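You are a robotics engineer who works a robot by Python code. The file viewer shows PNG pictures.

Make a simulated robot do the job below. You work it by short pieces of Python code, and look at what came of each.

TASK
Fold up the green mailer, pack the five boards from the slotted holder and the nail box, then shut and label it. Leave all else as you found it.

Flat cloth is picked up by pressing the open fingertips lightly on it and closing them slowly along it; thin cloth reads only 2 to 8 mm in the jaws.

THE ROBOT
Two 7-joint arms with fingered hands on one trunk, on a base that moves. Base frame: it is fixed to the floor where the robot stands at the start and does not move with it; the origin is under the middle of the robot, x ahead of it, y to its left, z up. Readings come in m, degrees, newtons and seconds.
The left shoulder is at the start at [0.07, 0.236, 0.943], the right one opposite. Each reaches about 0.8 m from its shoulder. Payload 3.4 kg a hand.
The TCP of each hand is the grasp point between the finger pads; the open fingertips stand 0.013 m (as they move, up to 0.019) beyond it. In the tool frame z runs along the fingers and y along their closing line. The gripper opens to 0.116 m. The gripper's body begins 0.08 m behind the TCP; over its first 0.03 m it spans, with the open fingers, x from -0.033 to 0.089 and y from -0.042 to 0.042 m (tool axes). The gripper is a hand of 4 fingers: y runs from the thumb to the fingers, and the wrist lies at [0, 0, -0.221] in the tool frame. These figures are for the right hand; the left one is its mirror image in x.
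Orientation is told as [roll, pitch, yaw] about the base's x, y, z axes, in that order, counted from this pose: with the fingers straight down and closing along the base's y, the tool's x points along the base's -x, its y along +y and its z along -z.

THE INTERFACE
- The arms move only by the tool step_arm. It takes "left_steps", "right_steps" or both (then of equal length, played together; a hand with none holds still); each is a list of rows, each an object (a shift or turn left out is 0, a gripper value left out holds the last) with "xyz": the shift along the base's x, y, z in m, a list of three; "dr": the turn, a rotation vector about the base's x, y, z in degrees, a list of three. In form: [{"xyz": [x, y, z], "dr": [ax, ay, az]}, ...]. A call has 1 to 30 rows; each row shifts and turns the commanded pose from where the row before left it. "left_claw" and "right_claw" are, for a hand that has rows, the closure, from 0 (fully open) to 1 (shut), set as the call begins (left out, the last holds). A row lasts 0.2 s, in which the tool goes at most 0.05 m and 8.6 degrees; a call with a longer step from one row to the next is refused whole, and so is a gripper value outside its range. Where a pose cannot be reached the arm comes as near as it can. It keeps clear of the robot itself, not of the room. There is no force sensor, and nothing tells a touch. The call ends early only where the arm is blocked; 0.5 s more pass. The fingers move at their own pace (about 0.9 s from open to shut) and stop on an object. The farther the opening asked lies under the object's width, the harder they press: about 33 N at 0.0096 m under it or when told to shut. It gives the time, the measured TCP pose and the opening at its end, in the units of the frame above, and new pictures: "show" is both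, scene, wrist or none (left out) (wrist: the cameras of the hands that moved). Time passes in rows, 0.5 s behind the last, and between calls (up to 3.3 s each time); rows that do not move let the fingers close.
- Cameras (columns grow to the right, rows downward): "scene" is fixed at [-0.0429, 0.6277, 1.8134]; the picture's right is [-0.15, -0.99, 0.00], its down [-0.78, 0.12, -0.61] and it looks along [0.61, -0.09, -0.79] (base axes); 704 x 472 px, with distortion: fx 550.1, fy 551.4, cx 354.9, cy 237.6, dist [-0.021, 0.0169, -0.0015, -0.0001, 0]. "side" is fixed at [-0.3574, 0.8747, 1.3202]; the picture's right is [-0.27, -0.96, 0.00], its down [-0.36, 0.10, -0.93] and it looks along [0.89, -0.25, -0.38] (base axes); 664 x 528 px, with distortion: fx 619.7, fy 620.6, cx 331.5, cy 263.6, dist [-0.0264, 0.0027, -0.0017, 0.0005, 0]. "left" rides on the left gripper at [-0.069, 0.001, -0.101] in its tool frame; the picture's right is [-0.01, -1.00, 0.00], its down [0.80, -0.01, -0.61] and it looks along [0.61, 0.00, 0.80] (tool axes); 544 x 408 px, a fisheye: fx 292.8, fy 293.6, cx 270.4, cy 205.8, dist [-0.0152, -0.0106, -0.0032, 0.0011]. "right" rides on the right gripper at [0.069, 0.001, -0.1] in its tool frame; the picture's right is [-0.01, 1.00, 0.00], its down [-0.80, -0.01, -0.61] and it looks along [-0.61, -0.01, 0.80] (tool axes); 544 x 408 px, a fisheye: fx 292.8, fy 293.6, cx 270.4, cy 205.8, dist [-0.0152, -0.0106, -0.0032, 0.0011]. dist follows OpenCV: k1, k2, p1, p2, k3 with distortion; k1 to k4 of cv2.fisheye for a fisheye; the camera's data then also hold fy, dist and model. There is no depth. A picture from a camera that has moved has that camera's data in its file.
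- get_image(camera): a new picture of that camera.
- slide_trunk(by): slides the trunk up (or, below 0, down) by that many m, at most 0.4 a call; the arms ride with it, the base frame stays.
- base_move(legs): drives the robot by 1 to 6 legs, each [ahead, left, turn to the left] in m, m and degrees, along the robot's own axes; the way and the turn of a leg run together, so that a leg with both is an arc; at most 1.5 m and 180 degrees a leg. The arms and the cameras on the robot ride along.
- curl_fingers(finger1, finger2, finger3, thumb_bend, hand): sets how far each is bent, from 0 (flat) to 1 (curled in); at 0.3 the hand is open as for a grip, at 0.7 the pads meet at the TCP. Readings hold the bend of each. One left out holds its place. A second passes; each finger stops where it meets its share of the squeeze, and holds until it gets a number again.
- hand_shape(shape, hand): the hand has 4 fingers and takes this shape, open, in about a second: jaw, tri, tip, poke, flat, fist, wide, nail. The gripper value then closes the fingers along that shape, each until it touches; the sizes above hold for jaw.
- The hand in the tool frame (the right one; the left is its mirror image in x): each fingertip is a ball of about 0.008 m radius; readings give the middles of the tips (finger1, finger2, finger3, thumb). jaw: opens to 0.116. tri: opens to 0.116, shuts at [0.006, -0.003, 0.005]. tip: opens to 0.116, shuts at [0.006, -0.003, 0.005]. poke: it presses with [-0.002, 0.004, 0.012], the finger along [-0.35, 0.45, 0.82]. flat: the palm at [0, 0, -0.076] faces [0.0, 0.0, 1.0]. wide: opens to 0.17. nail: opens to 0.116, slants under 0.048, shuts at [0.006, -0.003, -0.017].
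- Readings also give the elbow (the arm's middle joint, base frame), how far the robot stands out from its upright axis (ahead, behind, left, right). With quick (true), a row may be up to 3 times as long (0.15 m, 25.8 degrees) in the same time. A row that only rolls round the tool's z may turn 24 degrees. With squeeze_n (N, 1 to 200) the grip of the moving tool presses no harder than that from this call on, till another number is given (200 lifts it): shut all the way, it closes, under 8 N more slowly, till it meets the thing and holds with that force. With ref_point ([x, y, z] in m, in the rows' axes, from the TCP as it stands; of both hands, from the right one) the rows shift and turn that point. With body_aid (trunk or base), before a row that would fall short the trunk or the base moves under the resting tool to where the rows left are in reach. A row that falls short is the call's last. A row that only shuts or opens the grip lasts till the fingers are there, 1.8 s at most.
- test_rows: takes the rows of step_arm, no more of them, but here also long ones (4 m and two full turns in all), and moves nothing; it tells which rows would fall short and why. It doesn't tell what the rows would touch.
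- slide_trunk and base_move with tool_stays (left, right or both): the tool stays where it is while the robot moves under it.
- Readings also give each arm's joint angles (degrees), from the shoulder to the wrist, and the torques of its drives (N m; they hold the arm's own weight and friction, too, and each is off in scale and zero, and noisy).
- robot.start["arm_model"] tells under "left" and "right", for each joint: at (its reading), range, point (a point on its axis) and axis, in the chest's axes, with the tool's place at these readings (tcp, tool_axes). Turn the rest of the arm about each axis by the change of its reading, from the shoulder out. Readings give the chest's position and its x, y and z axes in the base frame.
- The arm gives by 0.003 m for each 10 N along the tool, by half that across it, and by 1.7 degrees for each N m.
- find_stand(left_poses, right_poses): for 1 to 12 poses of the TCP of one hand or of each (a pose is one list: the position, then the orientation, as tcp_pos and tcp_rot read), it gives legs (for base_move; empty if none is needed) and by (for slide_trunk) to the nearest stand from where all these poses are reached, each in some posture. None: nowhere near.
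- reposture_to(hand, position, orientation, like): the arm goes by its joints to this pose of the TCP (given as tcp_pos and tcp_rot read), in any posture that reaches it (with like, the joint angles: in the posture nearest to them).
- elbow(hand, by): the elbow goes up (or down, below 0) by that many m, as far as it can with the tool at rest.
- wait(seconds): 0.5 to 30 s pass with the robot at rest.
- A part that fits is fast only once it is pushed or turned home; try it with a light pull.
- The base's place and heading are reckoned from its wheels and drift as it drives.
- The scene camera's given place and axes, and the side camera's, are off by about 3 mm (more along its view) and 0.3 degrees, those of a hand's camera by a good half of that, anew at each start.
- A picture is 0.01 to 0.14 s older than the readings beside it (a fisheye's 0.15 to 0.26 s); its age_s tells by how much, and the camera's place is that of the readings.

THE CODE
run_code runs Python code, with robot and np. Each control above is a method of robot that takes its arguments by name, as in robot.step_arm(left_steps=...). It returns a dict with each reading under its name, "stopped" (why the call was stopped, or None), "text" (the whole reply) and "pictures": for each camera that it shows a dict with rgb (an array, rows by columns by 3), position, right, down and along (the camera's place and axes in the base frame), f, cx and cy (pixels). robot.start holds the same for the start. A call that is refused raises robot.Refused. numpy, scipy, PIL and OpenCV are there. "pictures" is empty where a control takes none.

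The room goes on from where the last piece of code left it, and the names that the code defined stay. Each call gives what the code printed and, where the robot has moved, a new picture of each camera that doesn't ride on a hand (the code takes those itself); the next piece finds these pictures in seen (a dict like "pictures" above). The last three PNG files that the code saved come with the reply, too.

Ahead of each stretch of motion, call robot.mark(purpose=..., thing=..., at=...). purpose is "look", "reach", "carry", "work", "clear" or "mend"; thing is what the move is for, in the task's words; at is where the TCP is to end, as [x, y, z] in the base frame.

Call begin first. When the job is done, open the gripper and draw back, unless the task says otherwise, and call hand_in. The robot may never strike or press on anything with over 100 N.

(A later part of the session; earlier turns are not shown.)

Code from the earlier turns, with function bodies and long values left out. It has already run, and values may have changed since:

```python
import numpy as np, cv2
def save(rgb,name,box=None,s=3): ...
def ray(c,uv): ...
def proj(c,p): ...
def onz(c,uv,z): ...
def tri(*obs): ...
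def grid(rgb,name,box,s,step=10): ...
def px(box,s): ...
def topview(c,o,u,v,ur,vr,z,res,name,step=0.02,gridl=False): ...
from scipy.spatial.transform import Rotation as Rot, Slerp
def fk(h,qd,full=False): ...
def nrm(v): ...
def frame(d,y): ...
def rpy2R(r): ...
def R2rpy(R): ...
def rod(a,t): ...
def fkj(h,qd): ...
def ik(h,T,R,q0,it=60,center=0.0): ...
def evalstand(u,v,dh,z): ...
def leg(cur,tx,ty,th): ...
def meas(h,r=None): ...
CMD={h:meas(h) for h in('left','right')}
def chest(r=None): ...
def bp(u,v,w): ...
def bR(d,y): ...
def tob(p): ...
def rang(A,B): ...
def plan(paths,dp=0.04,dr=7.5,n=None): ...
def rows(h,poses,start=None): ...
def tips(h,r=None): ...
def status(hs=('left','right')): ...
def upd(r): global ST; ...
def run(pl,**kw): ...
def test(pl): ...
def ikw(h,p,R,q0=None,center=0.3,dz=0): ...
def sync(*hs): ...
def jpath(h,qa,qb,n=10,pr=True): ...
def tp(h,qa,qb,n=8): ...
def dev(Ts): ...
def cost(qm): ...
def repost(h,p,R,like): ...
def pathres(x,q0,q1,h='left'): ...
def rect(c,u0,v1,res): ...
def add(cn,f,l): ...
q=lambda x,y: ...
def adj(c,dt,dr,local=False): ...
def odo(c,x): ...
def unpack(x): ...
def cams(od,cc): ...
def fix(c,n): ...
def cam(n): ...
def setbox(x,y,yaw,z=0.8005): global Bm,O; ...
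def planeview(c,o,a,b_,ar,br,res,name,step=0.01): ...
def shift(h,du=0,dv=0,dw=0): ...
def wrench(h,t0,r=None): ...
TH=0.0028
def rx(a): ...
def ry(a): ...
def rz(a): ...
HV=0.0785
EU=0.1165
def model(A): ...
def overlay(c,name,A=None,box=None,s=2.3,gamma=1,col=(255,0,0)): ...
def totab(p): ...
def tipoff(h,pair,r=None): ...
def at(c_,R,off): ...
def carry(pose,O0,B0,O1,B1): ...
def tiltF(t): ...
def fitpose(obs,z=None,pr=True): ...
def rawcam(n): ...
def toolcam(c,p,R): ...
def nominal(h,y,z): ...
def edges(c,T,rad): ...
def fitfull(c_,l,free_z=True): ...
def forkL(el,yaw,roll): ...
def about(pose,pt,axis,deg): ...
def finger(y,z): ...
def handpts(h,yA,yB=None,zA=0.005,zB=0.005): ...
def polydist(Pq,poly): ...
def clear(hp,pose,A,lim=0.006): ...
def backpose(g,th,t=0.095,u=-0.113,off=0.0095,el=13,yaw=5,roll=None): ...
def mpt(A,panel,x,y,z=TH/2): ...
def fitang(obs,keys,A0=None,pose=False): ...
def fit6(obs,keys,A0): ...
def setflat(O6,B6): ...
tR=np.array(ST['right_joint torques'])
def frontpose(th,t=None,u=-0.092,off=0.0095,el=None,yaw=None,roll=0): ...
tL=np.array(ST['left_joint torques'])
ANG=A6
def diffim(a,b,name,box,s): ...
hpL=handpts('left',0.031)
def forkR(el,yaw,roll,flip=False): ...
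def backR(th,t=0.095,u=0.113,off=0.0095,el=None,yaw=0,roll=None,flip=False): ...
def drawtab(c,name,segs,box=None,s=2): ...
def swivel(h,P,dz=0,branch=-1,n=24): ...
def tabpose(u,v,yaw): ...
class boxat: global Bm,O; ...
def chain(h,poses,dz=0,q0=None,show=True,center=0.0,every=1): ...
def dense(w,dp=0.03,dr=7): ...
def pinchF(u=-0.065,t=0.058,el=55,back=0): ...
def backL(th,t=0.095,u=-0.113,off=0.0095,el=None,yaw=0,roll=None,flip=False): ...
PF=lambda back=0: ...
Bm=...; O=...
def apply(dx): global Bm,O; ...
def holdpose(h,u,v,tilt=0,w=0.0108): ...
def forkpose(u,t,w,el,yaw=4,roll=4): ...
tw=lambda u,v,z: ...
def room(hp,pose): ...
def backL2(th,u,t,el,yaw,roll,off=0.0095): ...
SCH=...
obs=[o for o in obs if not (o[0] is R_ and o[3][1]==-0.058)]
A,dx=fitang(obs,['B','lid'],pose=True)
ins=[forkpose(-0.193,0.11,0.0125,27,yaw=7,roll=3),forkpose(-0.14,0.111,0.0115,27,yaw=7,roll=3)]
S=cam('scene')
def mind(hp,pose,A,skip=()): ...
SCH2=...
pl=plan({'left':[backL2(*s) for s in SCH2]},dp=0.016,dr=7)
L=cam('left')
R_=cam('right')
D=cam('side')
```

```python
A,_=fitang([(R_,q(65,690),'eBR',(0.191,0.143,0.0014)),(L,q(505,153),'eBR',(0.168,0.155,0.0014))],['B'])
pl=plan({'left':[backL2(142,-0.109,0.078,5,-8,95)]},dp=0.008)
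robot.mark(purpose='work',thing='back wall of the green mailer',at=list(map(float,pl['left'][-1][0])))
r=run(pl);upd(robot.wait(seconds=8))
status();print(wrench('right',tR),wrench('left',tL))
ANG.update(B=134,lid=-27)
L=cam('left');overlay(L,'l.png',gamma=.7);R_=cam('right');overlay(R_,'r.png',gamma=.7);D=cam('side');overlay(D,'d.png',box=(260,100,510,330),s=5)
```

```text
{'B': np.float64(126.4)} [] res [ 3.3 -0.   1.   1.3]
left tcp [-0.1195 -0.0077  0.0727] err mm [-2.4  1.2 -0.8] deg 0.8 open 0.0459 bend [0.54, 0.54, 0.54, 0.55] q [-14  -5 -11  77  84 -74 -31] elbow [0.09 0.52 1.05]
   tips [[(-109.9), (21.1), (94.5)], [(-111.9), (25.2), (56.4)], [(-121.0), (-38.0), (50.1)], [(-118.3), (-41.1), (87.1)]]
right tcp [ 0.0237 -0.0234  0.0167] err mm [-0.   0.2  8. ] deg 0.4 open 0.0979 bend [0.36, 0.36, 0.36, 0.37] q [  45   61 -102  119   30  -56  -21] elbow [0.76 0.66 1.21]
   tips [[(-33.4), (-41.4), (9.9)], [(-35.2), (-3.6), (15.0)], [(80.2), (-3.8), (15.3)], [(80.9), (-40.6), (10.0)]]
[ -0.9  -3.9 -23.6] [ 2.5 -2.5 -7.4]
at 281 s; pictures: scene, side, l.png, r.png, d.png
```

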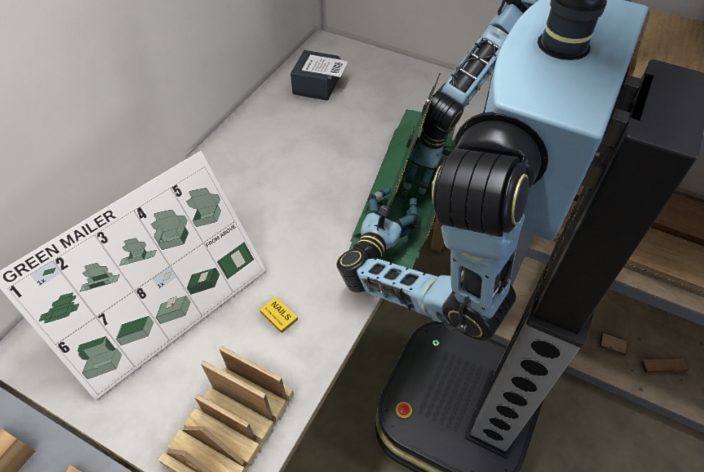

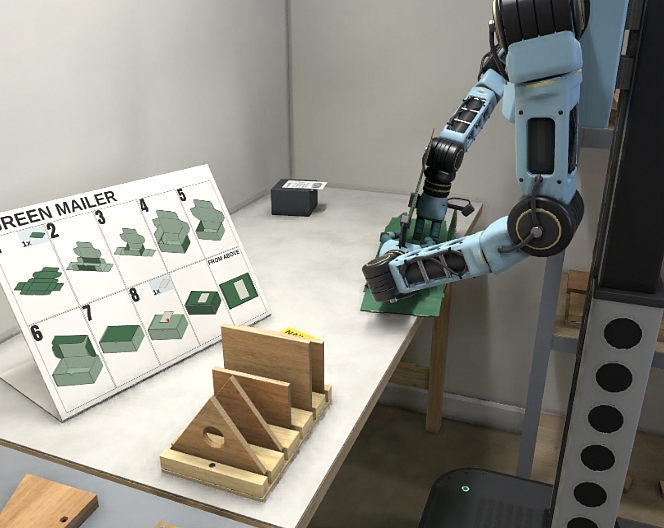

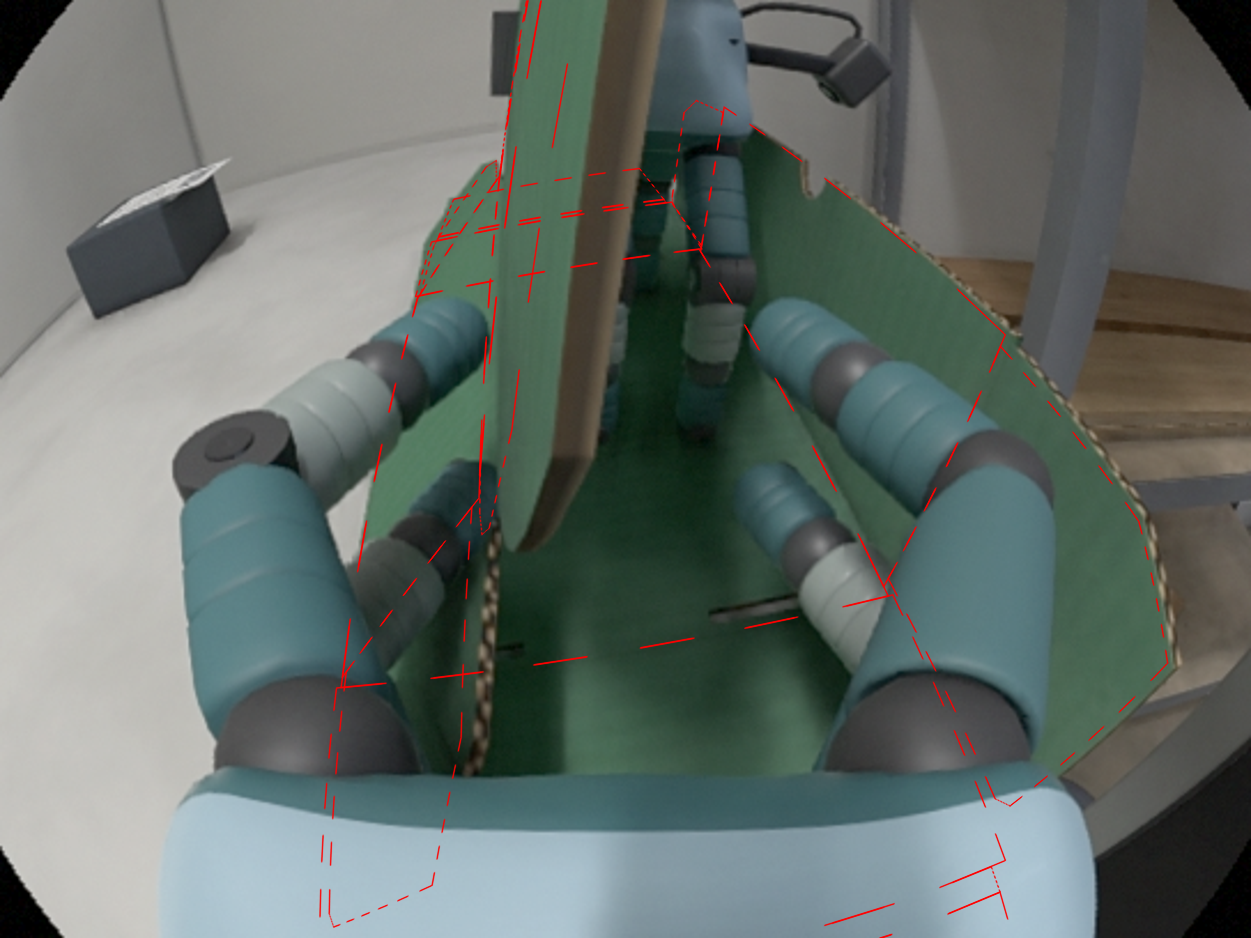

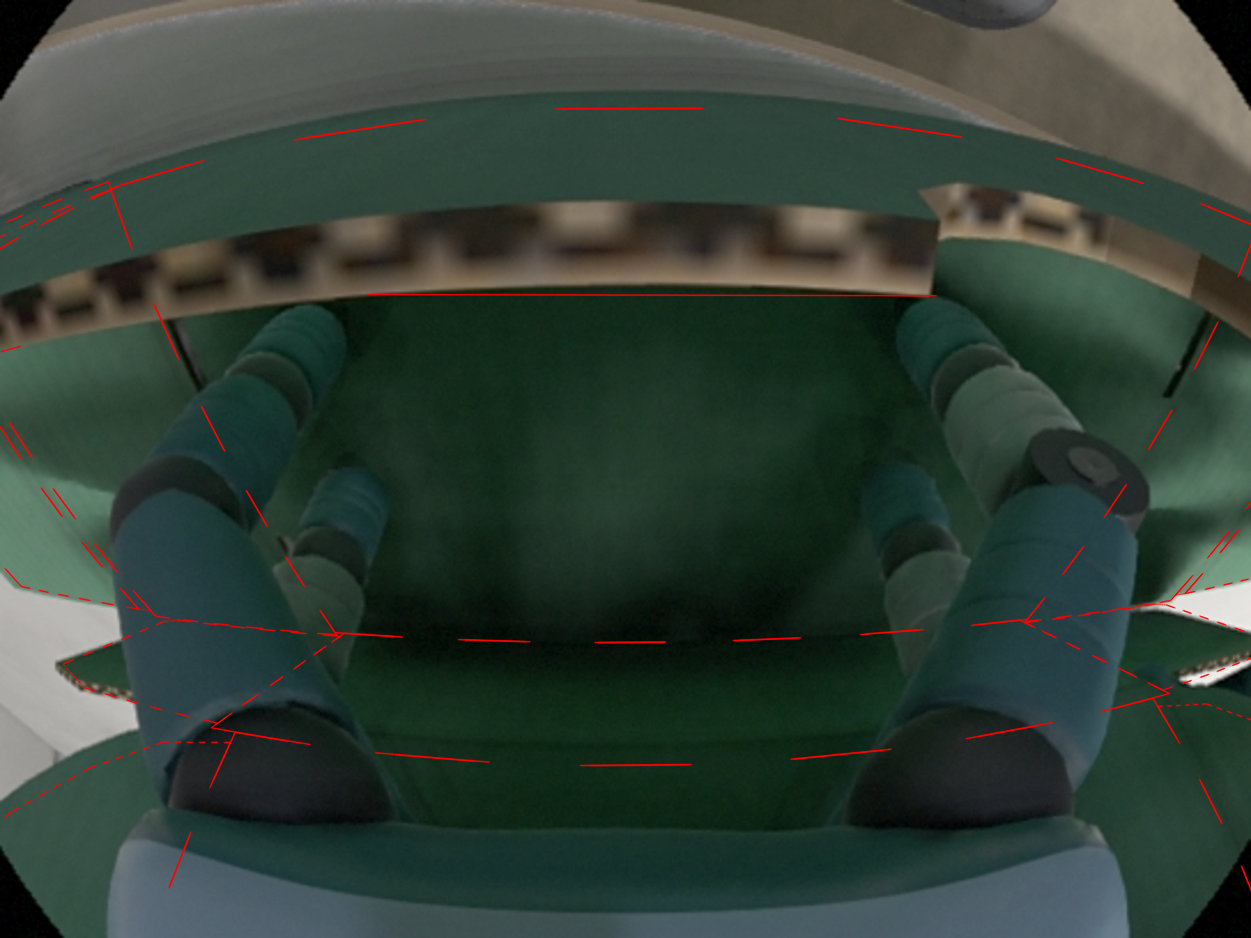

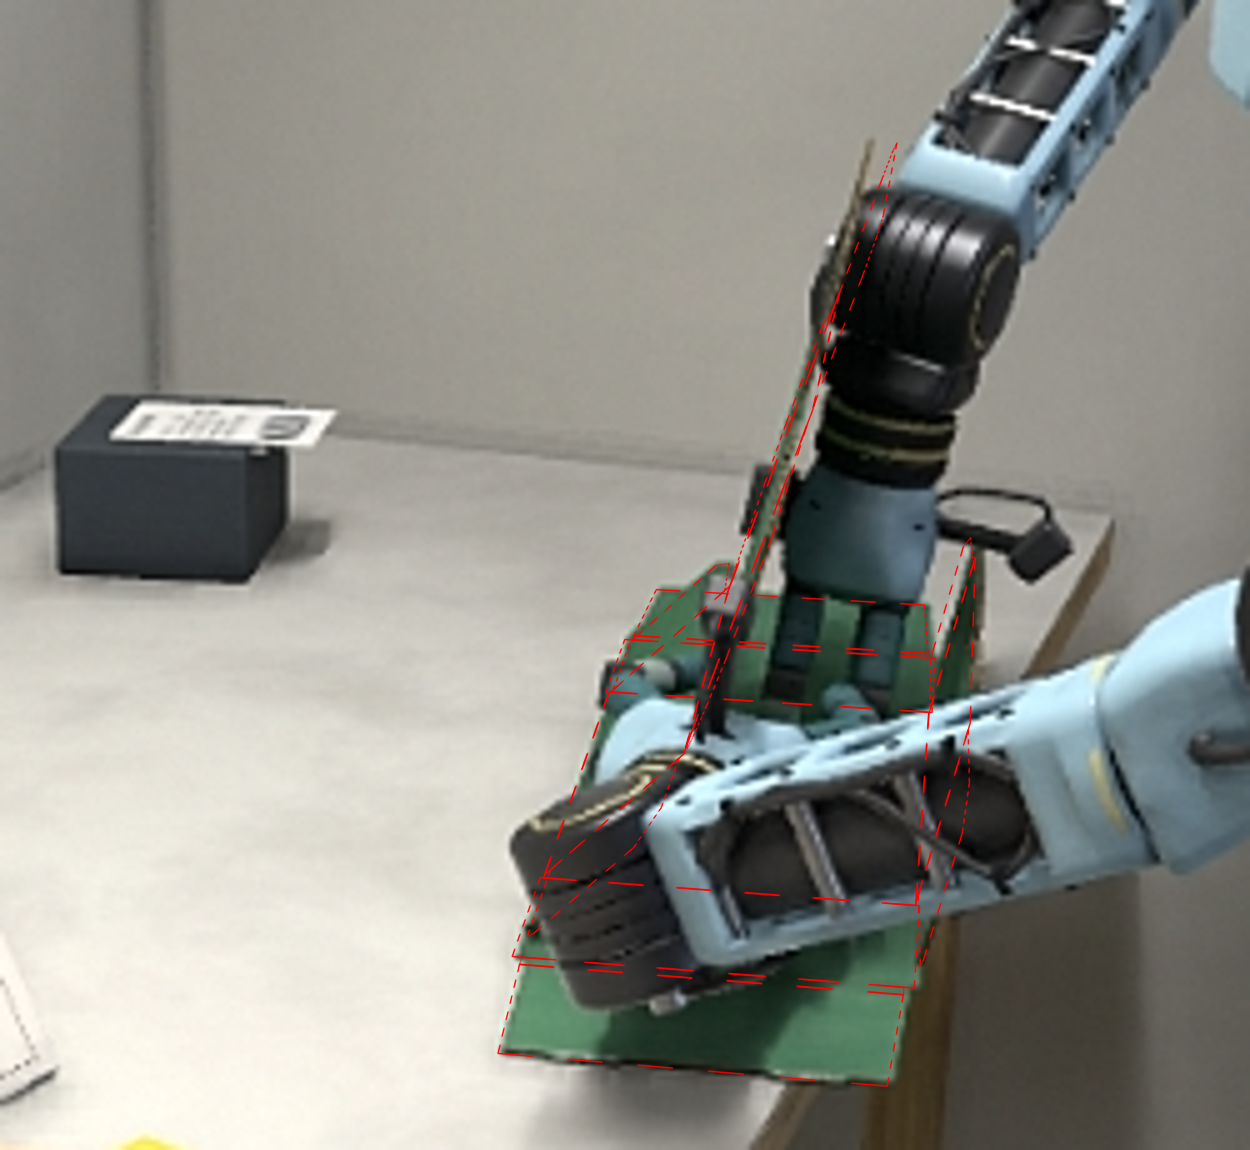

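```python
pl=plan({'left':[backL2(149,-0.109,0.076,5,-8,98)]},dp=0.005)
print(clear(hpL,pl['left'][-1],dict(ANG,B=144,lid=-44)))
robot.mark(purpose='work',thing='back wall of the green mailer',at=list(map(float,pl['left'][-1][0])))
r=run(pl);upd(robot.wait(seconds=4))
status();print(wrench('right',tR),wrench('left',tL))
ANG.update(B=140,lid=-38)
L=cam('left');overlay(L,'l.png',gamma=.7);R_=cam('right');overlay(R_,'r.png',gamma=.7);D=cam('side');overlay(D,'d.png',box=(260,100,510,330),s=5)
```

```text
B/f2tip -7, eBL/f2dist -3, lid/f2tip -3, dL/f1tip -2
left tcp [-0.1195 -0.0115  0.0673] err mm [-2.2  2.7  3.7] deg 2.1 open 0.0458 bend [0.54, 0.54, 0.54, 0.55] q [-14  -5 -11  76  84 -74 -37] elbow [0.09 0.51 1.05]
   tips [[(-109.6), (14.7), (90.6)], [(-111.6), (21.2), (54.1)], [(-120.7), (-40.2), (42.6)], [(-118.3), (-45.9), (79.3)]]
right tcp [ 0.0235 -0.0233  0.0172] err mm [-0.2  0.4  8.5] deg 0.4 open 0.1001 bend [0.36, 0.36, 0.36, 0.35] q [  45   61 -102  119   30  -56  -21] elbow [0.76 0.66 1.21]
   tips [[(-32.5), (-40.9), (8.9)], [(-35.4), (-3.6), (15.3)], [(80.0), (-3.5), (16.1)], [(80.5), (-40.8), (9.8)]]
[ -1.3  -4.3 -23.5] [  2.9  -9.6 -23.6]
at 286 s; pictures: scene, side, l.png, r.png, d.png
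```

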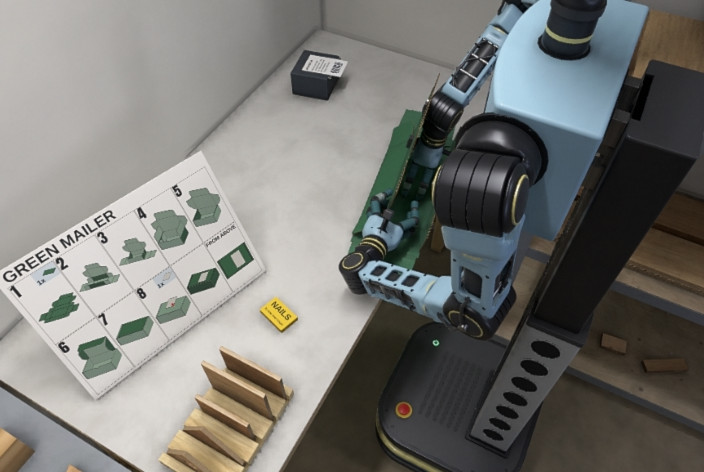

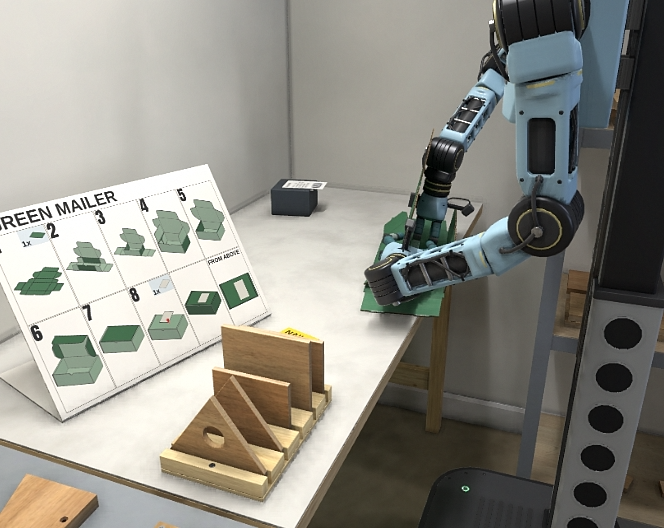

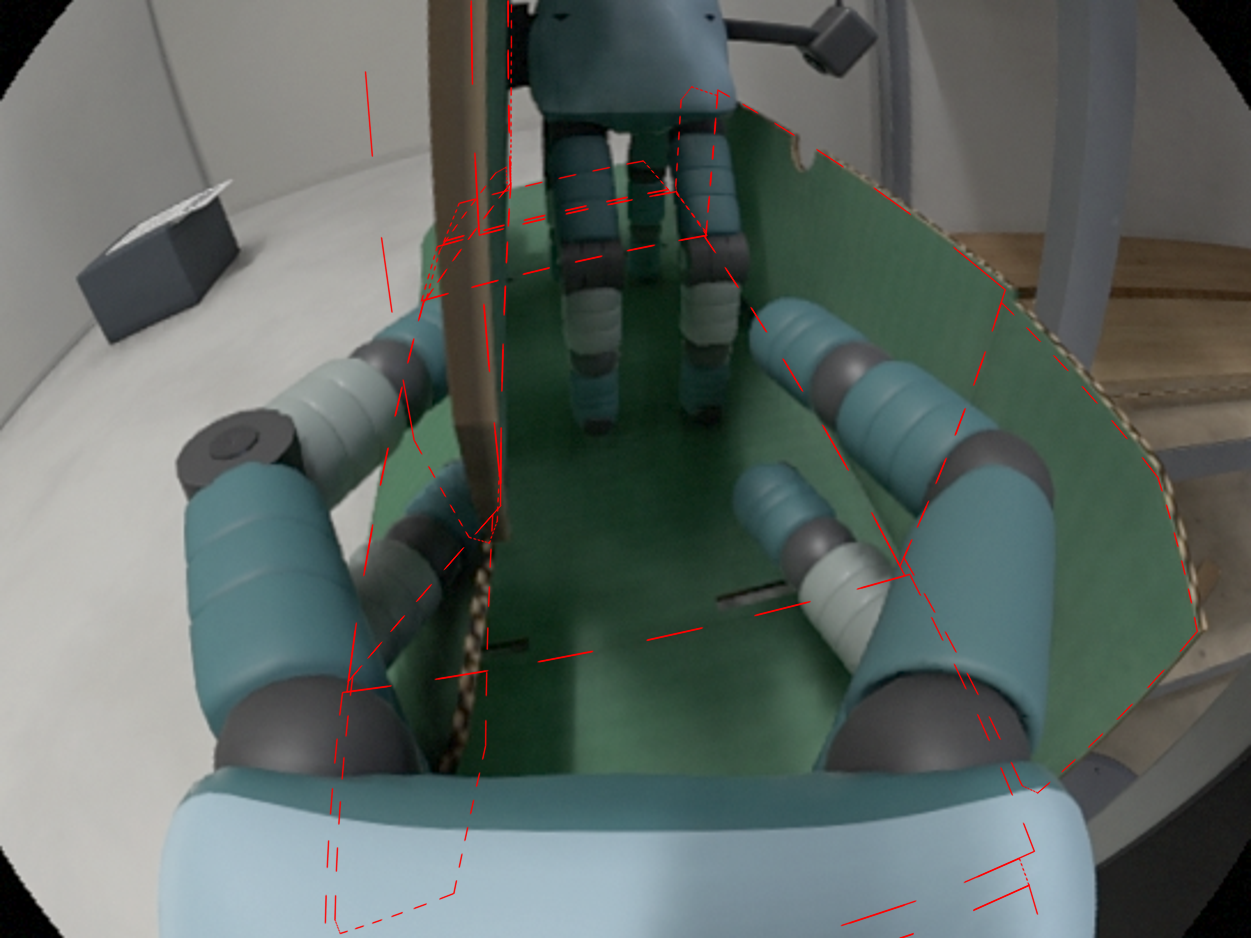

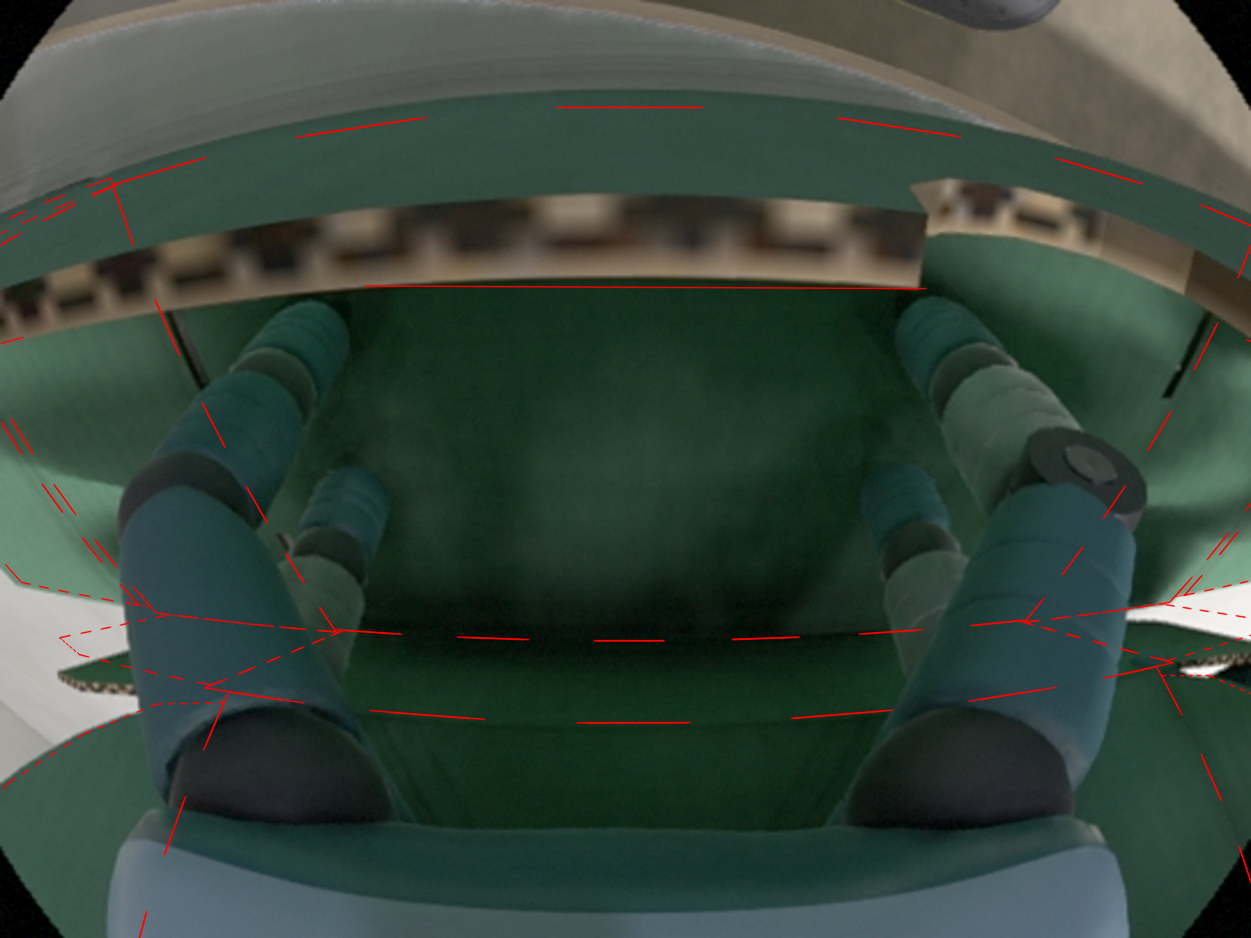

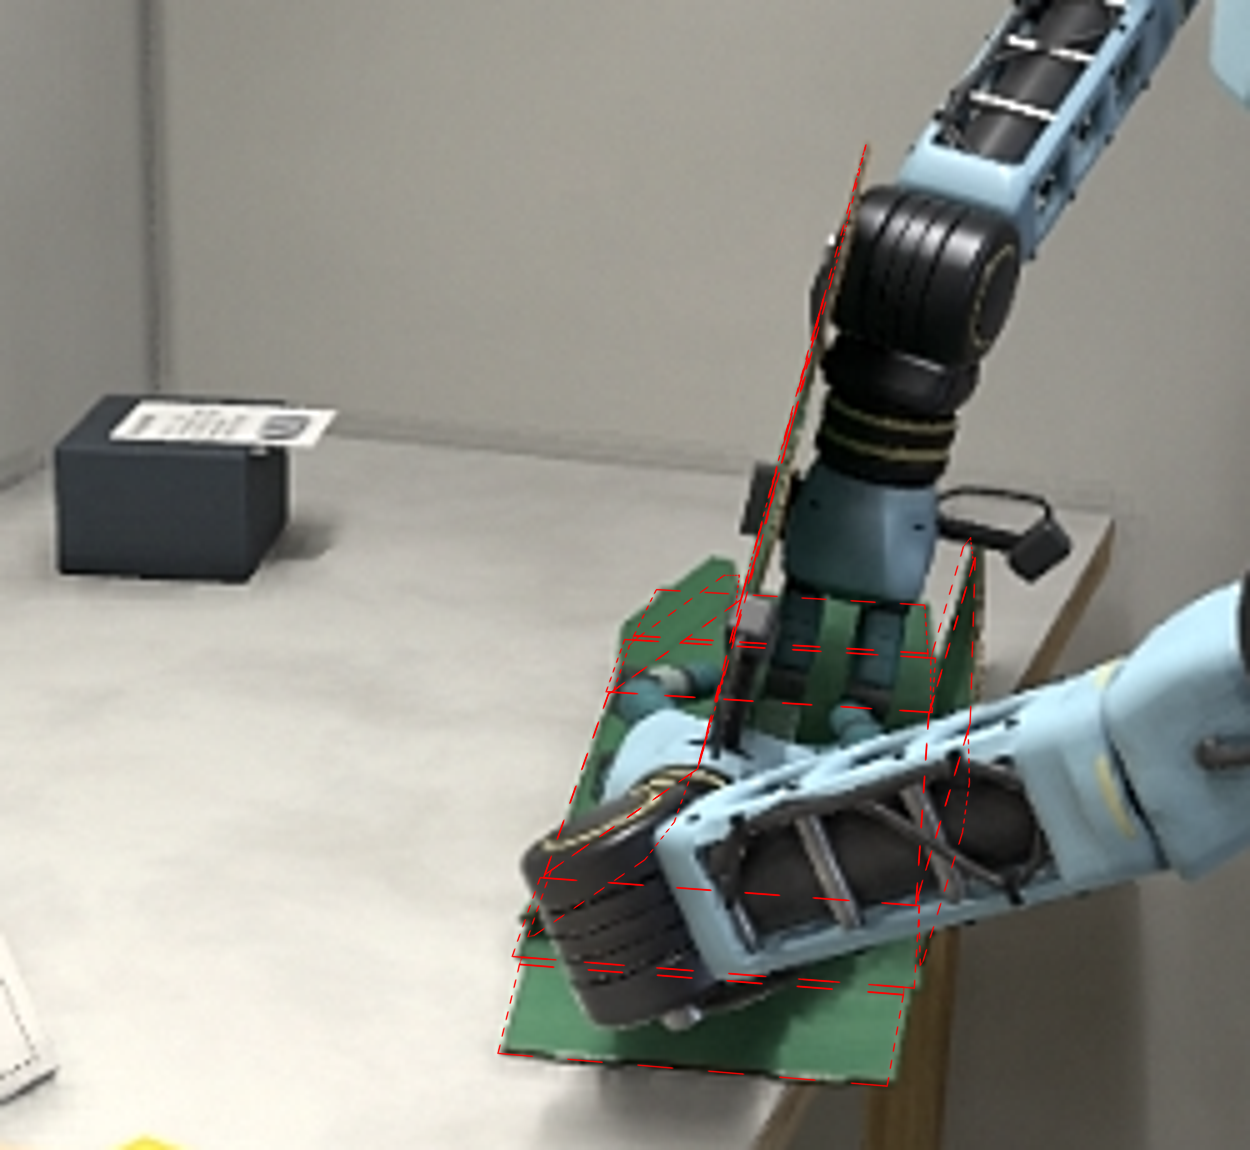

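```python
RET=[(132,-0.109,0.078,5,-8,90),(115,-0.111,0.076,6,-6,88),(95,-0.114,0.072,7,-3,86),(78,-0.118,0.068,8,0,84)]
way=[backL2(*s) for s in RET]+[backL2(68,-0.15,0.064,10,0,82,off=0.016)]
for s in RET: print(clear(hpL,backL2(*s),dict(ANG,B=s[0],lid=min(0,104-s[0]))))
for B in (62,70,78): print(B,clear(hpL,way[-1],dict(ANG,B=B,lid=-5)))
pl=plan({'left':way},dp=0.02);chain('left',pl['left'],every=4,center=0.005)
robot.mark(purpose='clear',thing='back wall of the green mailer',at=list(map(float,way[-1][0])))
r=run(pl)
status()
ANG.update(B=72,lid=-5)
L=cam('left');overlay(L,'l.png',gamma=.7);S=cam('scene');overlay(S,'s.png',box=(220,20,500,300),s=4);D=cam('side');overlay(D,'d.png',box=(260,100,510,330),s=5)
```

```text
B/f2tip 0, eBL/f2tip 3, lid/f2tip 1, dL/f2tip 1
B/f2tip 0, eBL/f2tip 2, lid/f2tip 2, dL/f2tip 4
B/f2tip 0, eBL/f2tip 0, lid/f2tip 5, dL/f1tip 6
B/f2tip 0, eBL/f2tip 0, lid/f1tip -3, dL/f1tip -4
62 eBL/f2tip -0, dL/f1dist -5
70 dL/f1tip -0
78 
   [-0.118  0.052  0.096] [ -9  -3 -11  79  84 -69 -13] 0.0 elbow [0.08 0.53 1.05] wrist [0.14 0.81 0.92]
   [-0.151  0.089  0.078] [ -5   0  -9  75  86 -68  -9] 0.0 elbow [0.06 0.55 1.05] wrist [0.1  0.83 0.92]
left tcp [-0.1521  0.0905  0.0768] err mm [-1.2  1.3 -1.6] deg 0.3 open 0.0463 bend [0.54, 0.54, 0.54, 0.55] q [ -6  -3  -5  75  82 -72 -10] elbow [0.07 0.55 1.04]
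   tips [[(-144.7), (124.5), (89.9)], [(-152.6), (119.6), (53.8)], [(-150.3), (55.8), (61.7)], [(-143.9), (62.0), (97.9)]]
right tcp [ 0.0236 -0.0234  0.0171] err mm [-0.1  0.3  8.4] deg 0.3 open 0.099 bend [0.36, 0.36, 0.36, 0.36] q [  45   61 -102  119   30  -56  -21] elbow [0.76 0.66 1.21]
   tips [[(-32.4), (-40.9), (9.0)], [(-35.3), (-3.7), (15.4)], [(80.1), (-3.6), (15.8)], [(80.6), (-40.8), (9.5)]]
at 288 s; pictures: scene, side, l.png, s.png, d.png
```

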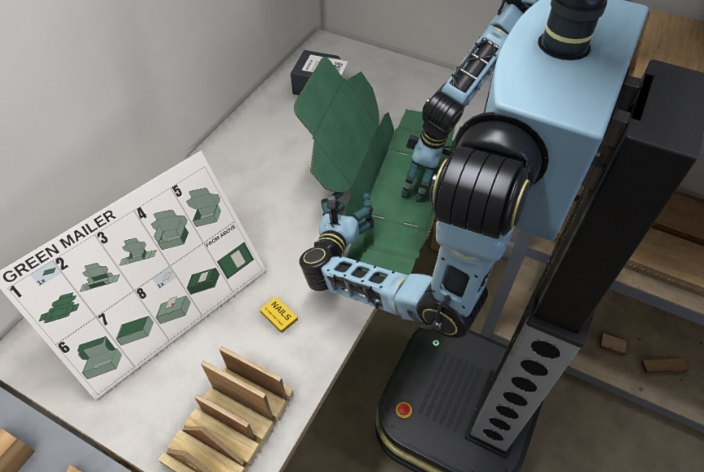

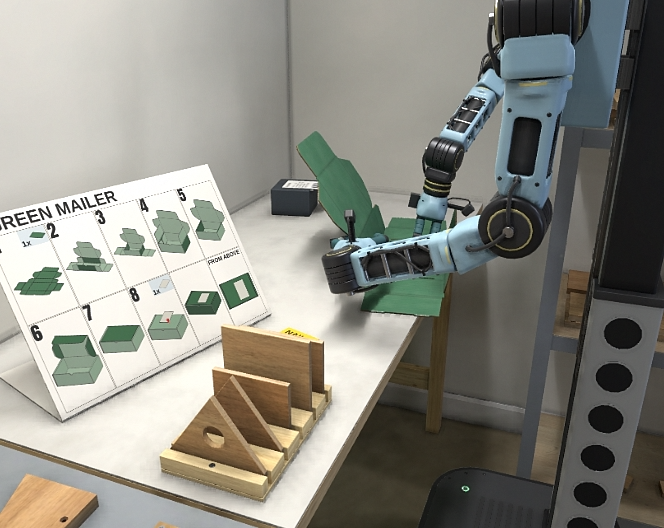

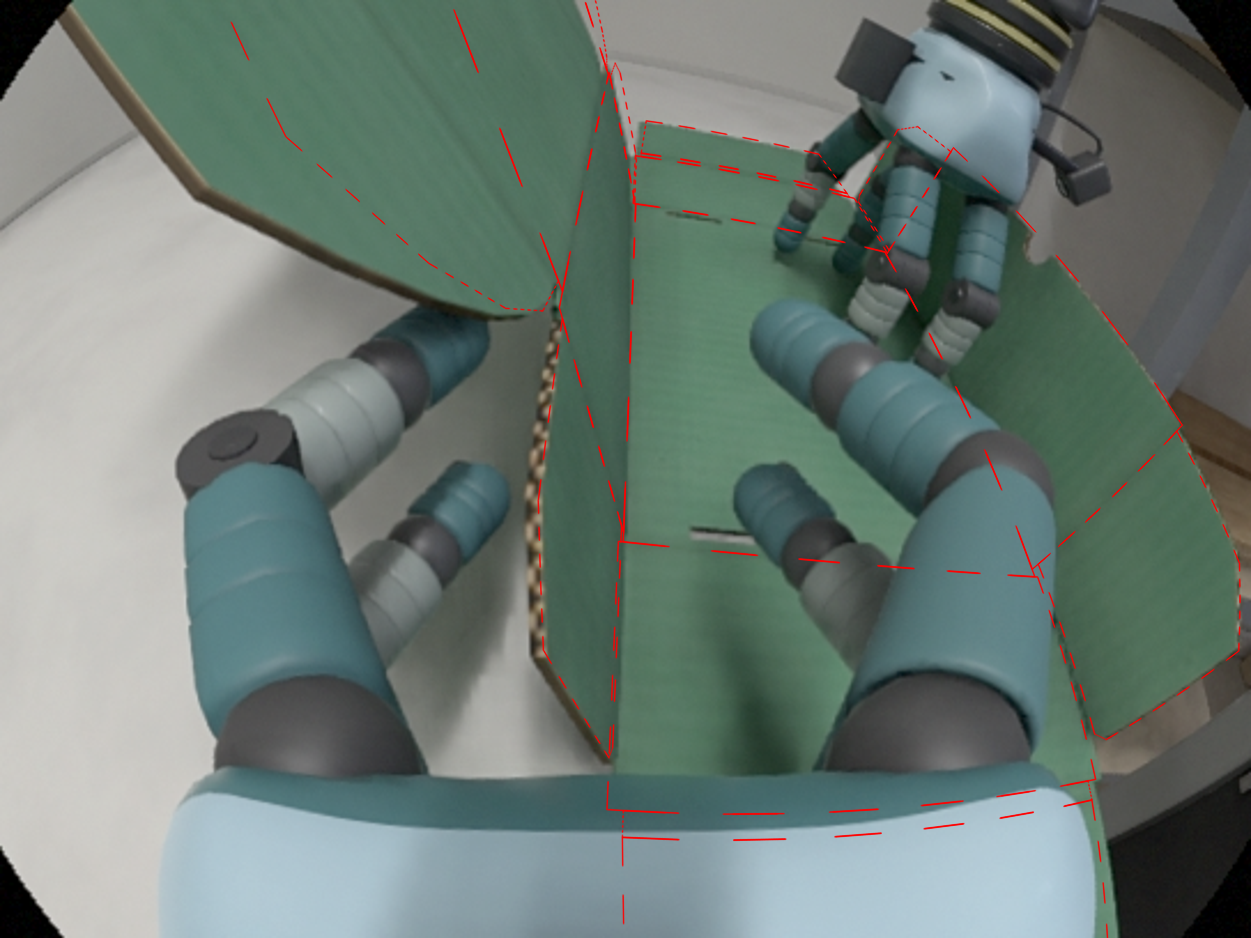

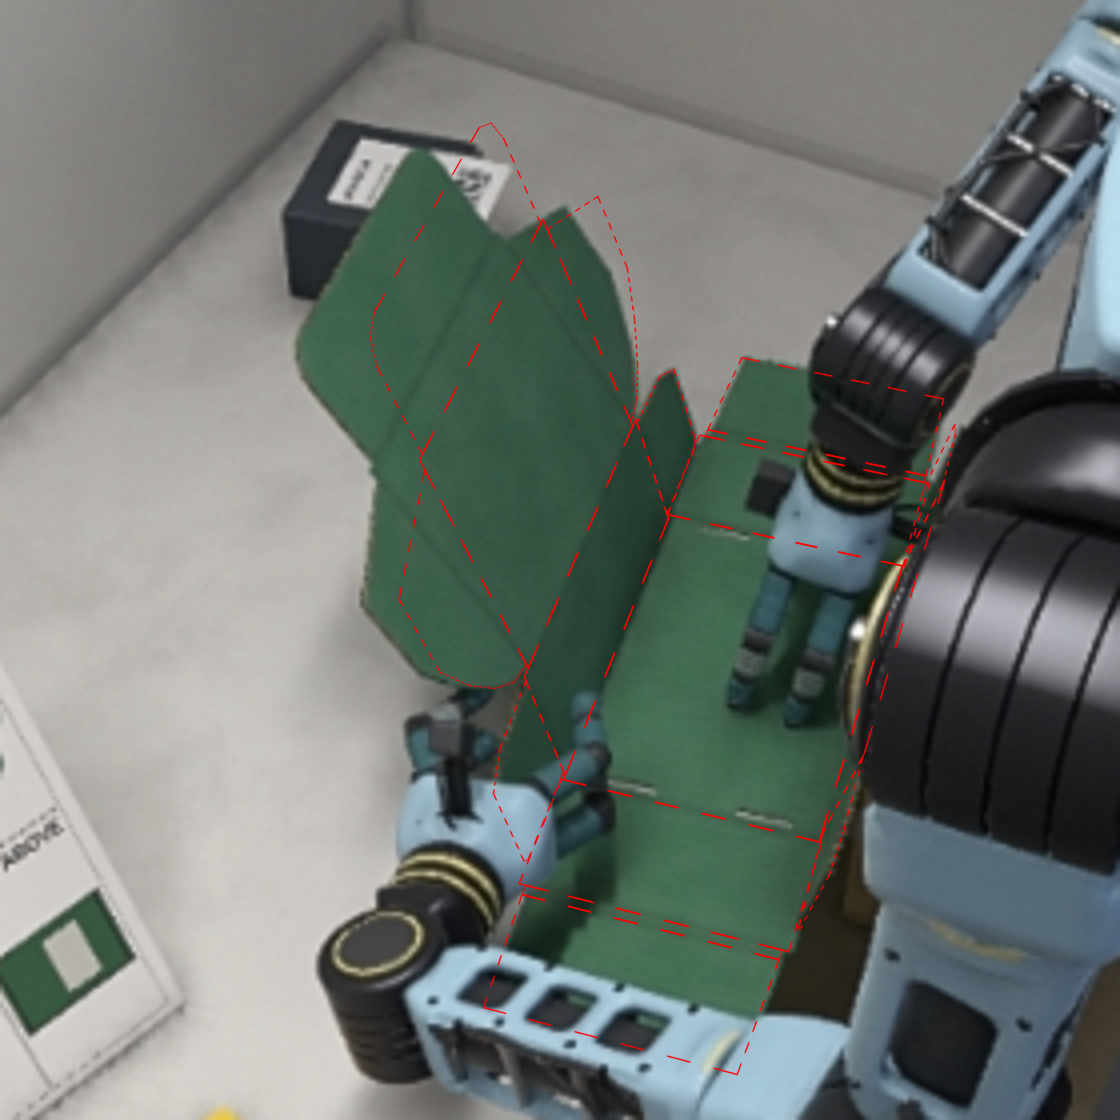

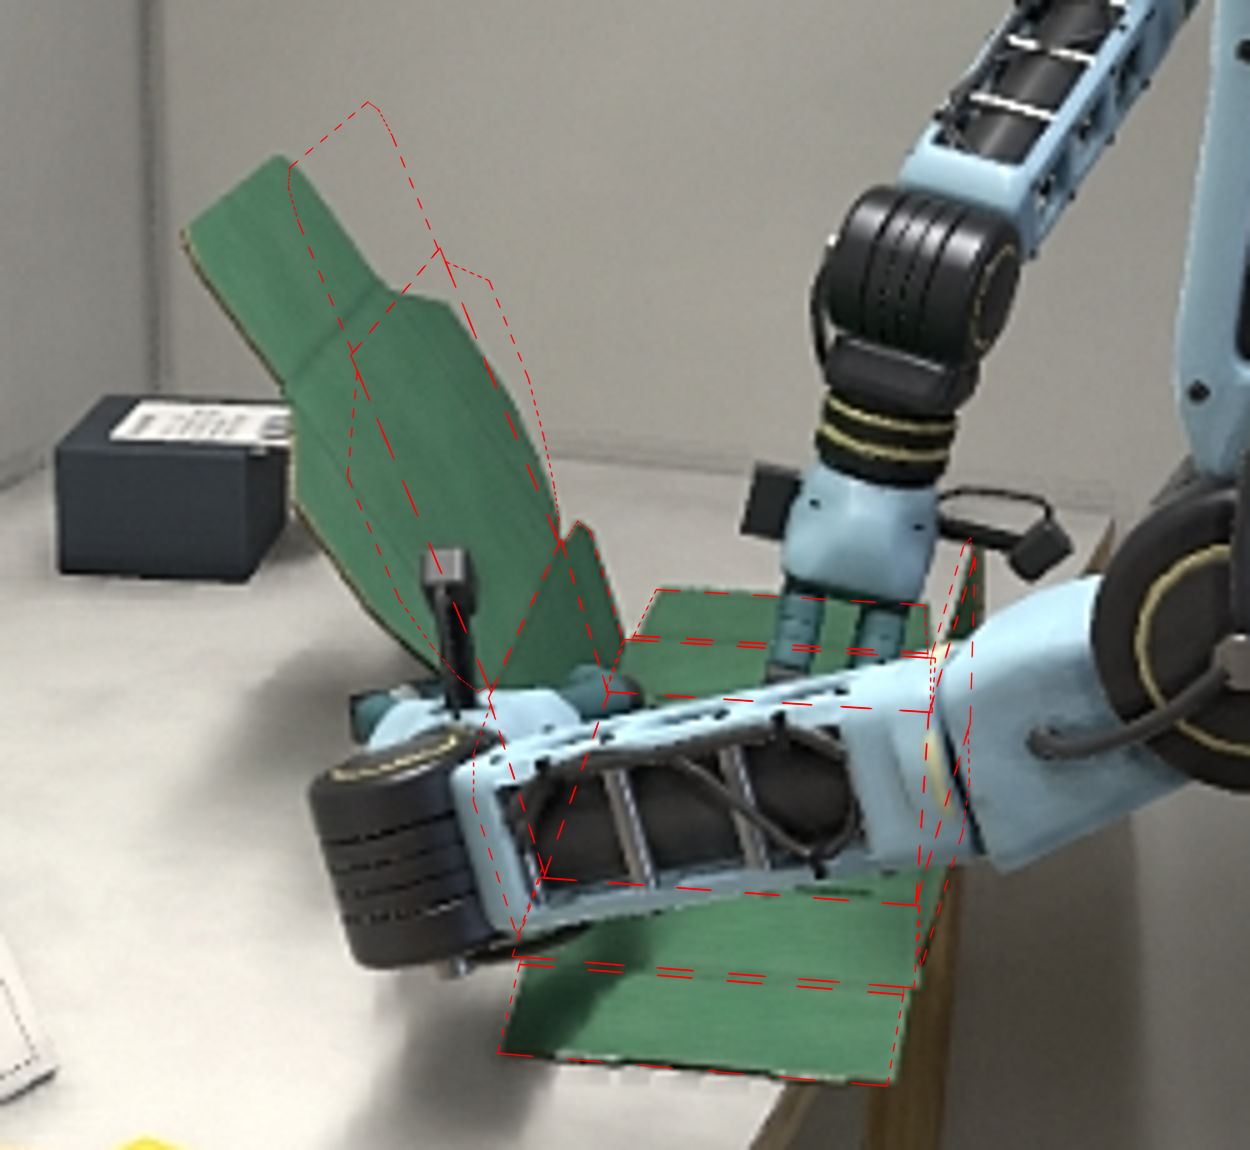

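```python
ANG.update(B=71,lid=-16,tuck=-4,eBL=-1)
YT={0.15:0.057,0.29:0.049,0.45:0.040,0.6:0.031,0.66:0.0275,0.72:0.024,0.8:0.0195,0.93:0.012}
def yclaw(c): return 0.066-0.058*c
def sideR(h,el,yaw,roll):
    """hand pointing inward from its own side, camera up at roll 0; yaw>0: wrist toward the front; roll>0: top toward the front"""
    k=1 if h=='left' else -1;d=np.array([k*np.cos(np.radians(el))*np.cos(np.radians(yaw)),np.cos(np.radians(el))*np.sin(np.radians(yaw)),-np.sin(np.radians(el))])
    return Bm@Rot.from_rotvec(k*d*np.radians(roll)).as_matrix()@frame(d,(0,1,0))
def earpt(h,wall,W,a,n,t):
    k=-1 if h=='left' else 1;s=1 if wall=='B' else -1
    return np.array([0,s*HV,TH/2])+rx(s*W)@np.array([k*(EU+a),s*t,n])
def earpose(h,wall,W,a,n,t,el,yaw,roll,y=0.031):
    R=sideR(h,el,yaw,roll);up=1 if (Bm.T@R)[2,0]>0 else -1;s=1 if wall=='B' else -1
    return at(earpt(h,wall,W,a,n,t),R,np.array([up*0.019,-s*y,0.005]))
def arcp(e,r): e=np.radians(e);return r*np.cos(e)+0.0094*np.sin(e),r*np.sin(e)-0.0094*np.cos(e)
def pen(hp,pose,A,k):
    nm,Pq,rad=hp;Pq=(Pq@pose[1].T+pose[0]-O)@Bm;d=polydist(Pq,model(A)[k])-rad-TH/2;i=d.argmin();return d[i],nm[i]
def earsim(h,wall,poses,ys,W0,e0=0):
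    ek='e'+wall+('L' if h=='left' else 'R');e=e0;W=W0
    for P,y in zip(poses,ys):
        hp=handpts(h,y);A=dict(ANG);A[wall]=W;who=''
        while pen(hp,P,A,wall)[0]<-0.0005 and A[wall]<100: A[wall]+=1
        W=A[wall];A[ek]=e
        for _ in range(60):
            d,n_=pen(hp,P,A,ek)
            if d>-0.0003:break
            who=n_;A[ek]+=1
        e=A[ek];print(tob(P[0]),'W',W,'e',e,who,'|',clear(hp,P,A,0.004),room(hp,P) if h=='left' else '')
print(np.round(Bm.T@sideR('left',10,0,-8),2),np.round(Bm.T@CMD['left'][1],2))
W=71
def sweep(h,wall,W,el=12,roll=0,yaws=(-6,-4,0,3,3),t=0.057):
    s=1 if wall=='B' else -1;f=lambda a,n,yaw,t=t,y=0.031:earpose(h,wall,W,a,n,t,el,s*yaw,s*roll,y)
    a_=[f(0.089,-0.016,yaws[0],t+0.003),f(0.062,-0.015,yaws[0],t+0.003)]+[f(*arcp(e,r),np.interp(e,[0,30,60,90,110],yaws)) for e,r in((15,0.058),(35,0.056),(55,0.054),(75,0.05),(92,0.047),(108,0.05))]
    b_=[f(*arcp(e,r),yaws[-1],y=0.024) for e,r in((128,0.056),(148,0.061))]
    return a_,b_
a_,b_=sweep('left','B',71,roll=-9)
P0=earpose('left','B',71,0.091,0.035,0.062,12,-2,-9)
ps=dense([CMD['left'],P0]+a_,dp=0.016);earsim('left','B',ps+b_,[0.031]*len(ps)+[0.024]*2,71)
```

```text
[[-0.17 -0.02  0.98]
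 [-0.14  0.99 -0.  ]
 [-0.98 -0.14 -0.17]] [[-0.17 -0.02  0.98]
 [-0.14  0.99  0.  ]
 [-0.98 -0.14 -0.17]]
[-0.1655  0.0902  0.0719] W 71 e 0  |  sheet/wrist 124
[-0.18    0.0911  0.0654] W 71 e 0  |  sheet/body 124
[-0.1946  0.092   0.0589] W 71 e 0  |  sheet/body 115
[-0.2092  0.0929  0.0524] W 71 e 0  |  sheet/body 107
[-0.2158  0.1009  0.0462] W 71 e 0  |  sheet/body 95
[-0.2146  0.1157  0.0404] W 71 e 0  |  sheet/body 78
[-0.2134  0.1305  0.0345] W 71 e 0  | table/f2tip 3 sheet/body 62
[-0.2081  0.141   0.0303] W 71 e 0  | table/f2tip -1 sheet/body 53
[-0.1921  0.1405  0.0305] W 71 e 0  | eBL/thdist 1, table/f2tip -1 sheet/neck 59
[-0.1842  0.1311  0.0324] W 71 e 8 thdist | eBL/thdist -0, table/f2tip 1 sheet/wrist 66
[-0.1812  0.1159  0.0359] W 71 e 21 thdist | eBL/thdist 1 sheet/wrist 81
[-0.1759  0.1017  0.0409] W 71 e 35 thtip | eBL/thtip -0 sheet/wrist 96
[-0.1661  0.0898  0.0452] W 71 e 53 thtip | eBL/thtip 1 sheet/wrist 112
[-0.1523  0.0827  0.0478] W 71 e 71 thtip | eBL/thtip 0 sheet/wrist 123
[-0.1368  0.0798  0.0489] W 71 e 90 thtip | eBL/thtip -0 sheet/wrist 130
[-0.1212  0.0767  0.05  ] W 71 e 108 thtip | B/f1tip 1, eBL/thtip -0 sheet/wrist 134
[-0.1     0.0703  0.0508] W 82 e 137 thtip | B/f2tip -0, eBL/thtip 0 sheet/wrist 141
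[-0.0804  0.0794  0.0476] W 82 e 159 thtip | eBL/thtip 1 sheet/wrist 135
at 288 s; pictures: none, as the robot has not moved
```

```python
def sweep(h,wall,W,el=12,rolls=(4,-10),yaws=(-8,-4,0,0),ts=(0.062,0.055),y=0.025,aend=-0.05):
    s=1 if wall=='B' else -1;n1=2*y-0.0094-0.003
    def f(a,n,g): return earpose(h,wall,W,a,n,np.interp(g,[0,1],ts),el,s*np.interp(g,[0,.4,.8,1],yaws),s*np.interp(g,[0,1],rolls),y)
    return [f(0.089,-0.016,0),f(0.062,-0.014,0),f(0.058,0.006,.2),f(0.048,0.023,.45),f(0.033,0.033,.7),f(0.012,n1-0.001,1),f(-0.015,n1,1),f(aend,n1+0.003,1)]
P0=earpose('left','B',71,0.090,0.03,0.066,12,-4,-2)
sw=sweep('left','B',71);ps=dense([P0]+sw,dp=0.014);earsim('left','B',ps,[0.025]*len(ps),71)
robot.mark(purpose='reach',thing='back left ear of the green mailer',at=list(map(float,P0[0])))
r=run(plan({'left':[P0]},dp=0.03))
L=cam('left');overlay(L,'l.png',gamma=.7)
```

```text
[-0.2126  0.1143  0.0494] W 71 e 0  |  sheet/body 80
[-0.2116  0.1264  0.0443] W 71 e 0  |  sheet/body 66
[-0.2106  0.1385  0.0391] W 71 e 0  |  sheet/body 53
[-0.1995  0.1397  0.0385] W 71 e 0  |  sheet/body 58
[-0.1863  0.1388  0.0389] W 71 e 1 thdist | eBL/thdist 1 sheet/wrist 56
[-0.1821  0.1286  0.041 ] W 71 e 10 thdist | eBL/thdist 0 sheet/wrist 67
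[-0.1796  0.116   0.0434] W 71 e 20 thdist | eBL/thdist -0 sheet/wrist 81
[-0.174   0.1042  0.0452] W 71 e 32 thdist | eBL/thdist 1 sheet/wrist 93
[-0.1653  0.0947  0.0459] W 71 e 46 thtip | eBL/thtip 0 sheet/wrist 104
[-0.1544  0.0878  0.0457] W 71 e 62 thtip | eBL/thtip 0 sheet/wrist 112
[-0.1418  0.0842  0.0442] W 71 e 80 thtip | eBL/thtip -0 sheet/wrist 115
[-0.1288  0.0828  0.0439] W 71 e 101 thtip | B/f1tip 4, eBL/thtip 0 sheet/wrist 115
[-0.1156  0.0823  0.0441] W 71 e 120 thtip | B/f1tip 2, eBL/thtip 0 sheet/wrist 116
[-0.1025  0.0815  0.0444] W 71 e 134 thtip | B/f1tip 2, eBL/thtip 0 sheet/wrist 118
[-0.0893  0.0804  0.0447] W 71 e 143 thtip | B/f1tip 0, eBL/thtip -0 sheet/wrist 121
[-0.0762  0.0793  0.0451] W 72 e 151 f3tip | B/f1tip 0, eBL/f3tip 0 sheet/wrist 125
at 290 s; pictures: scene, side, l.png
```

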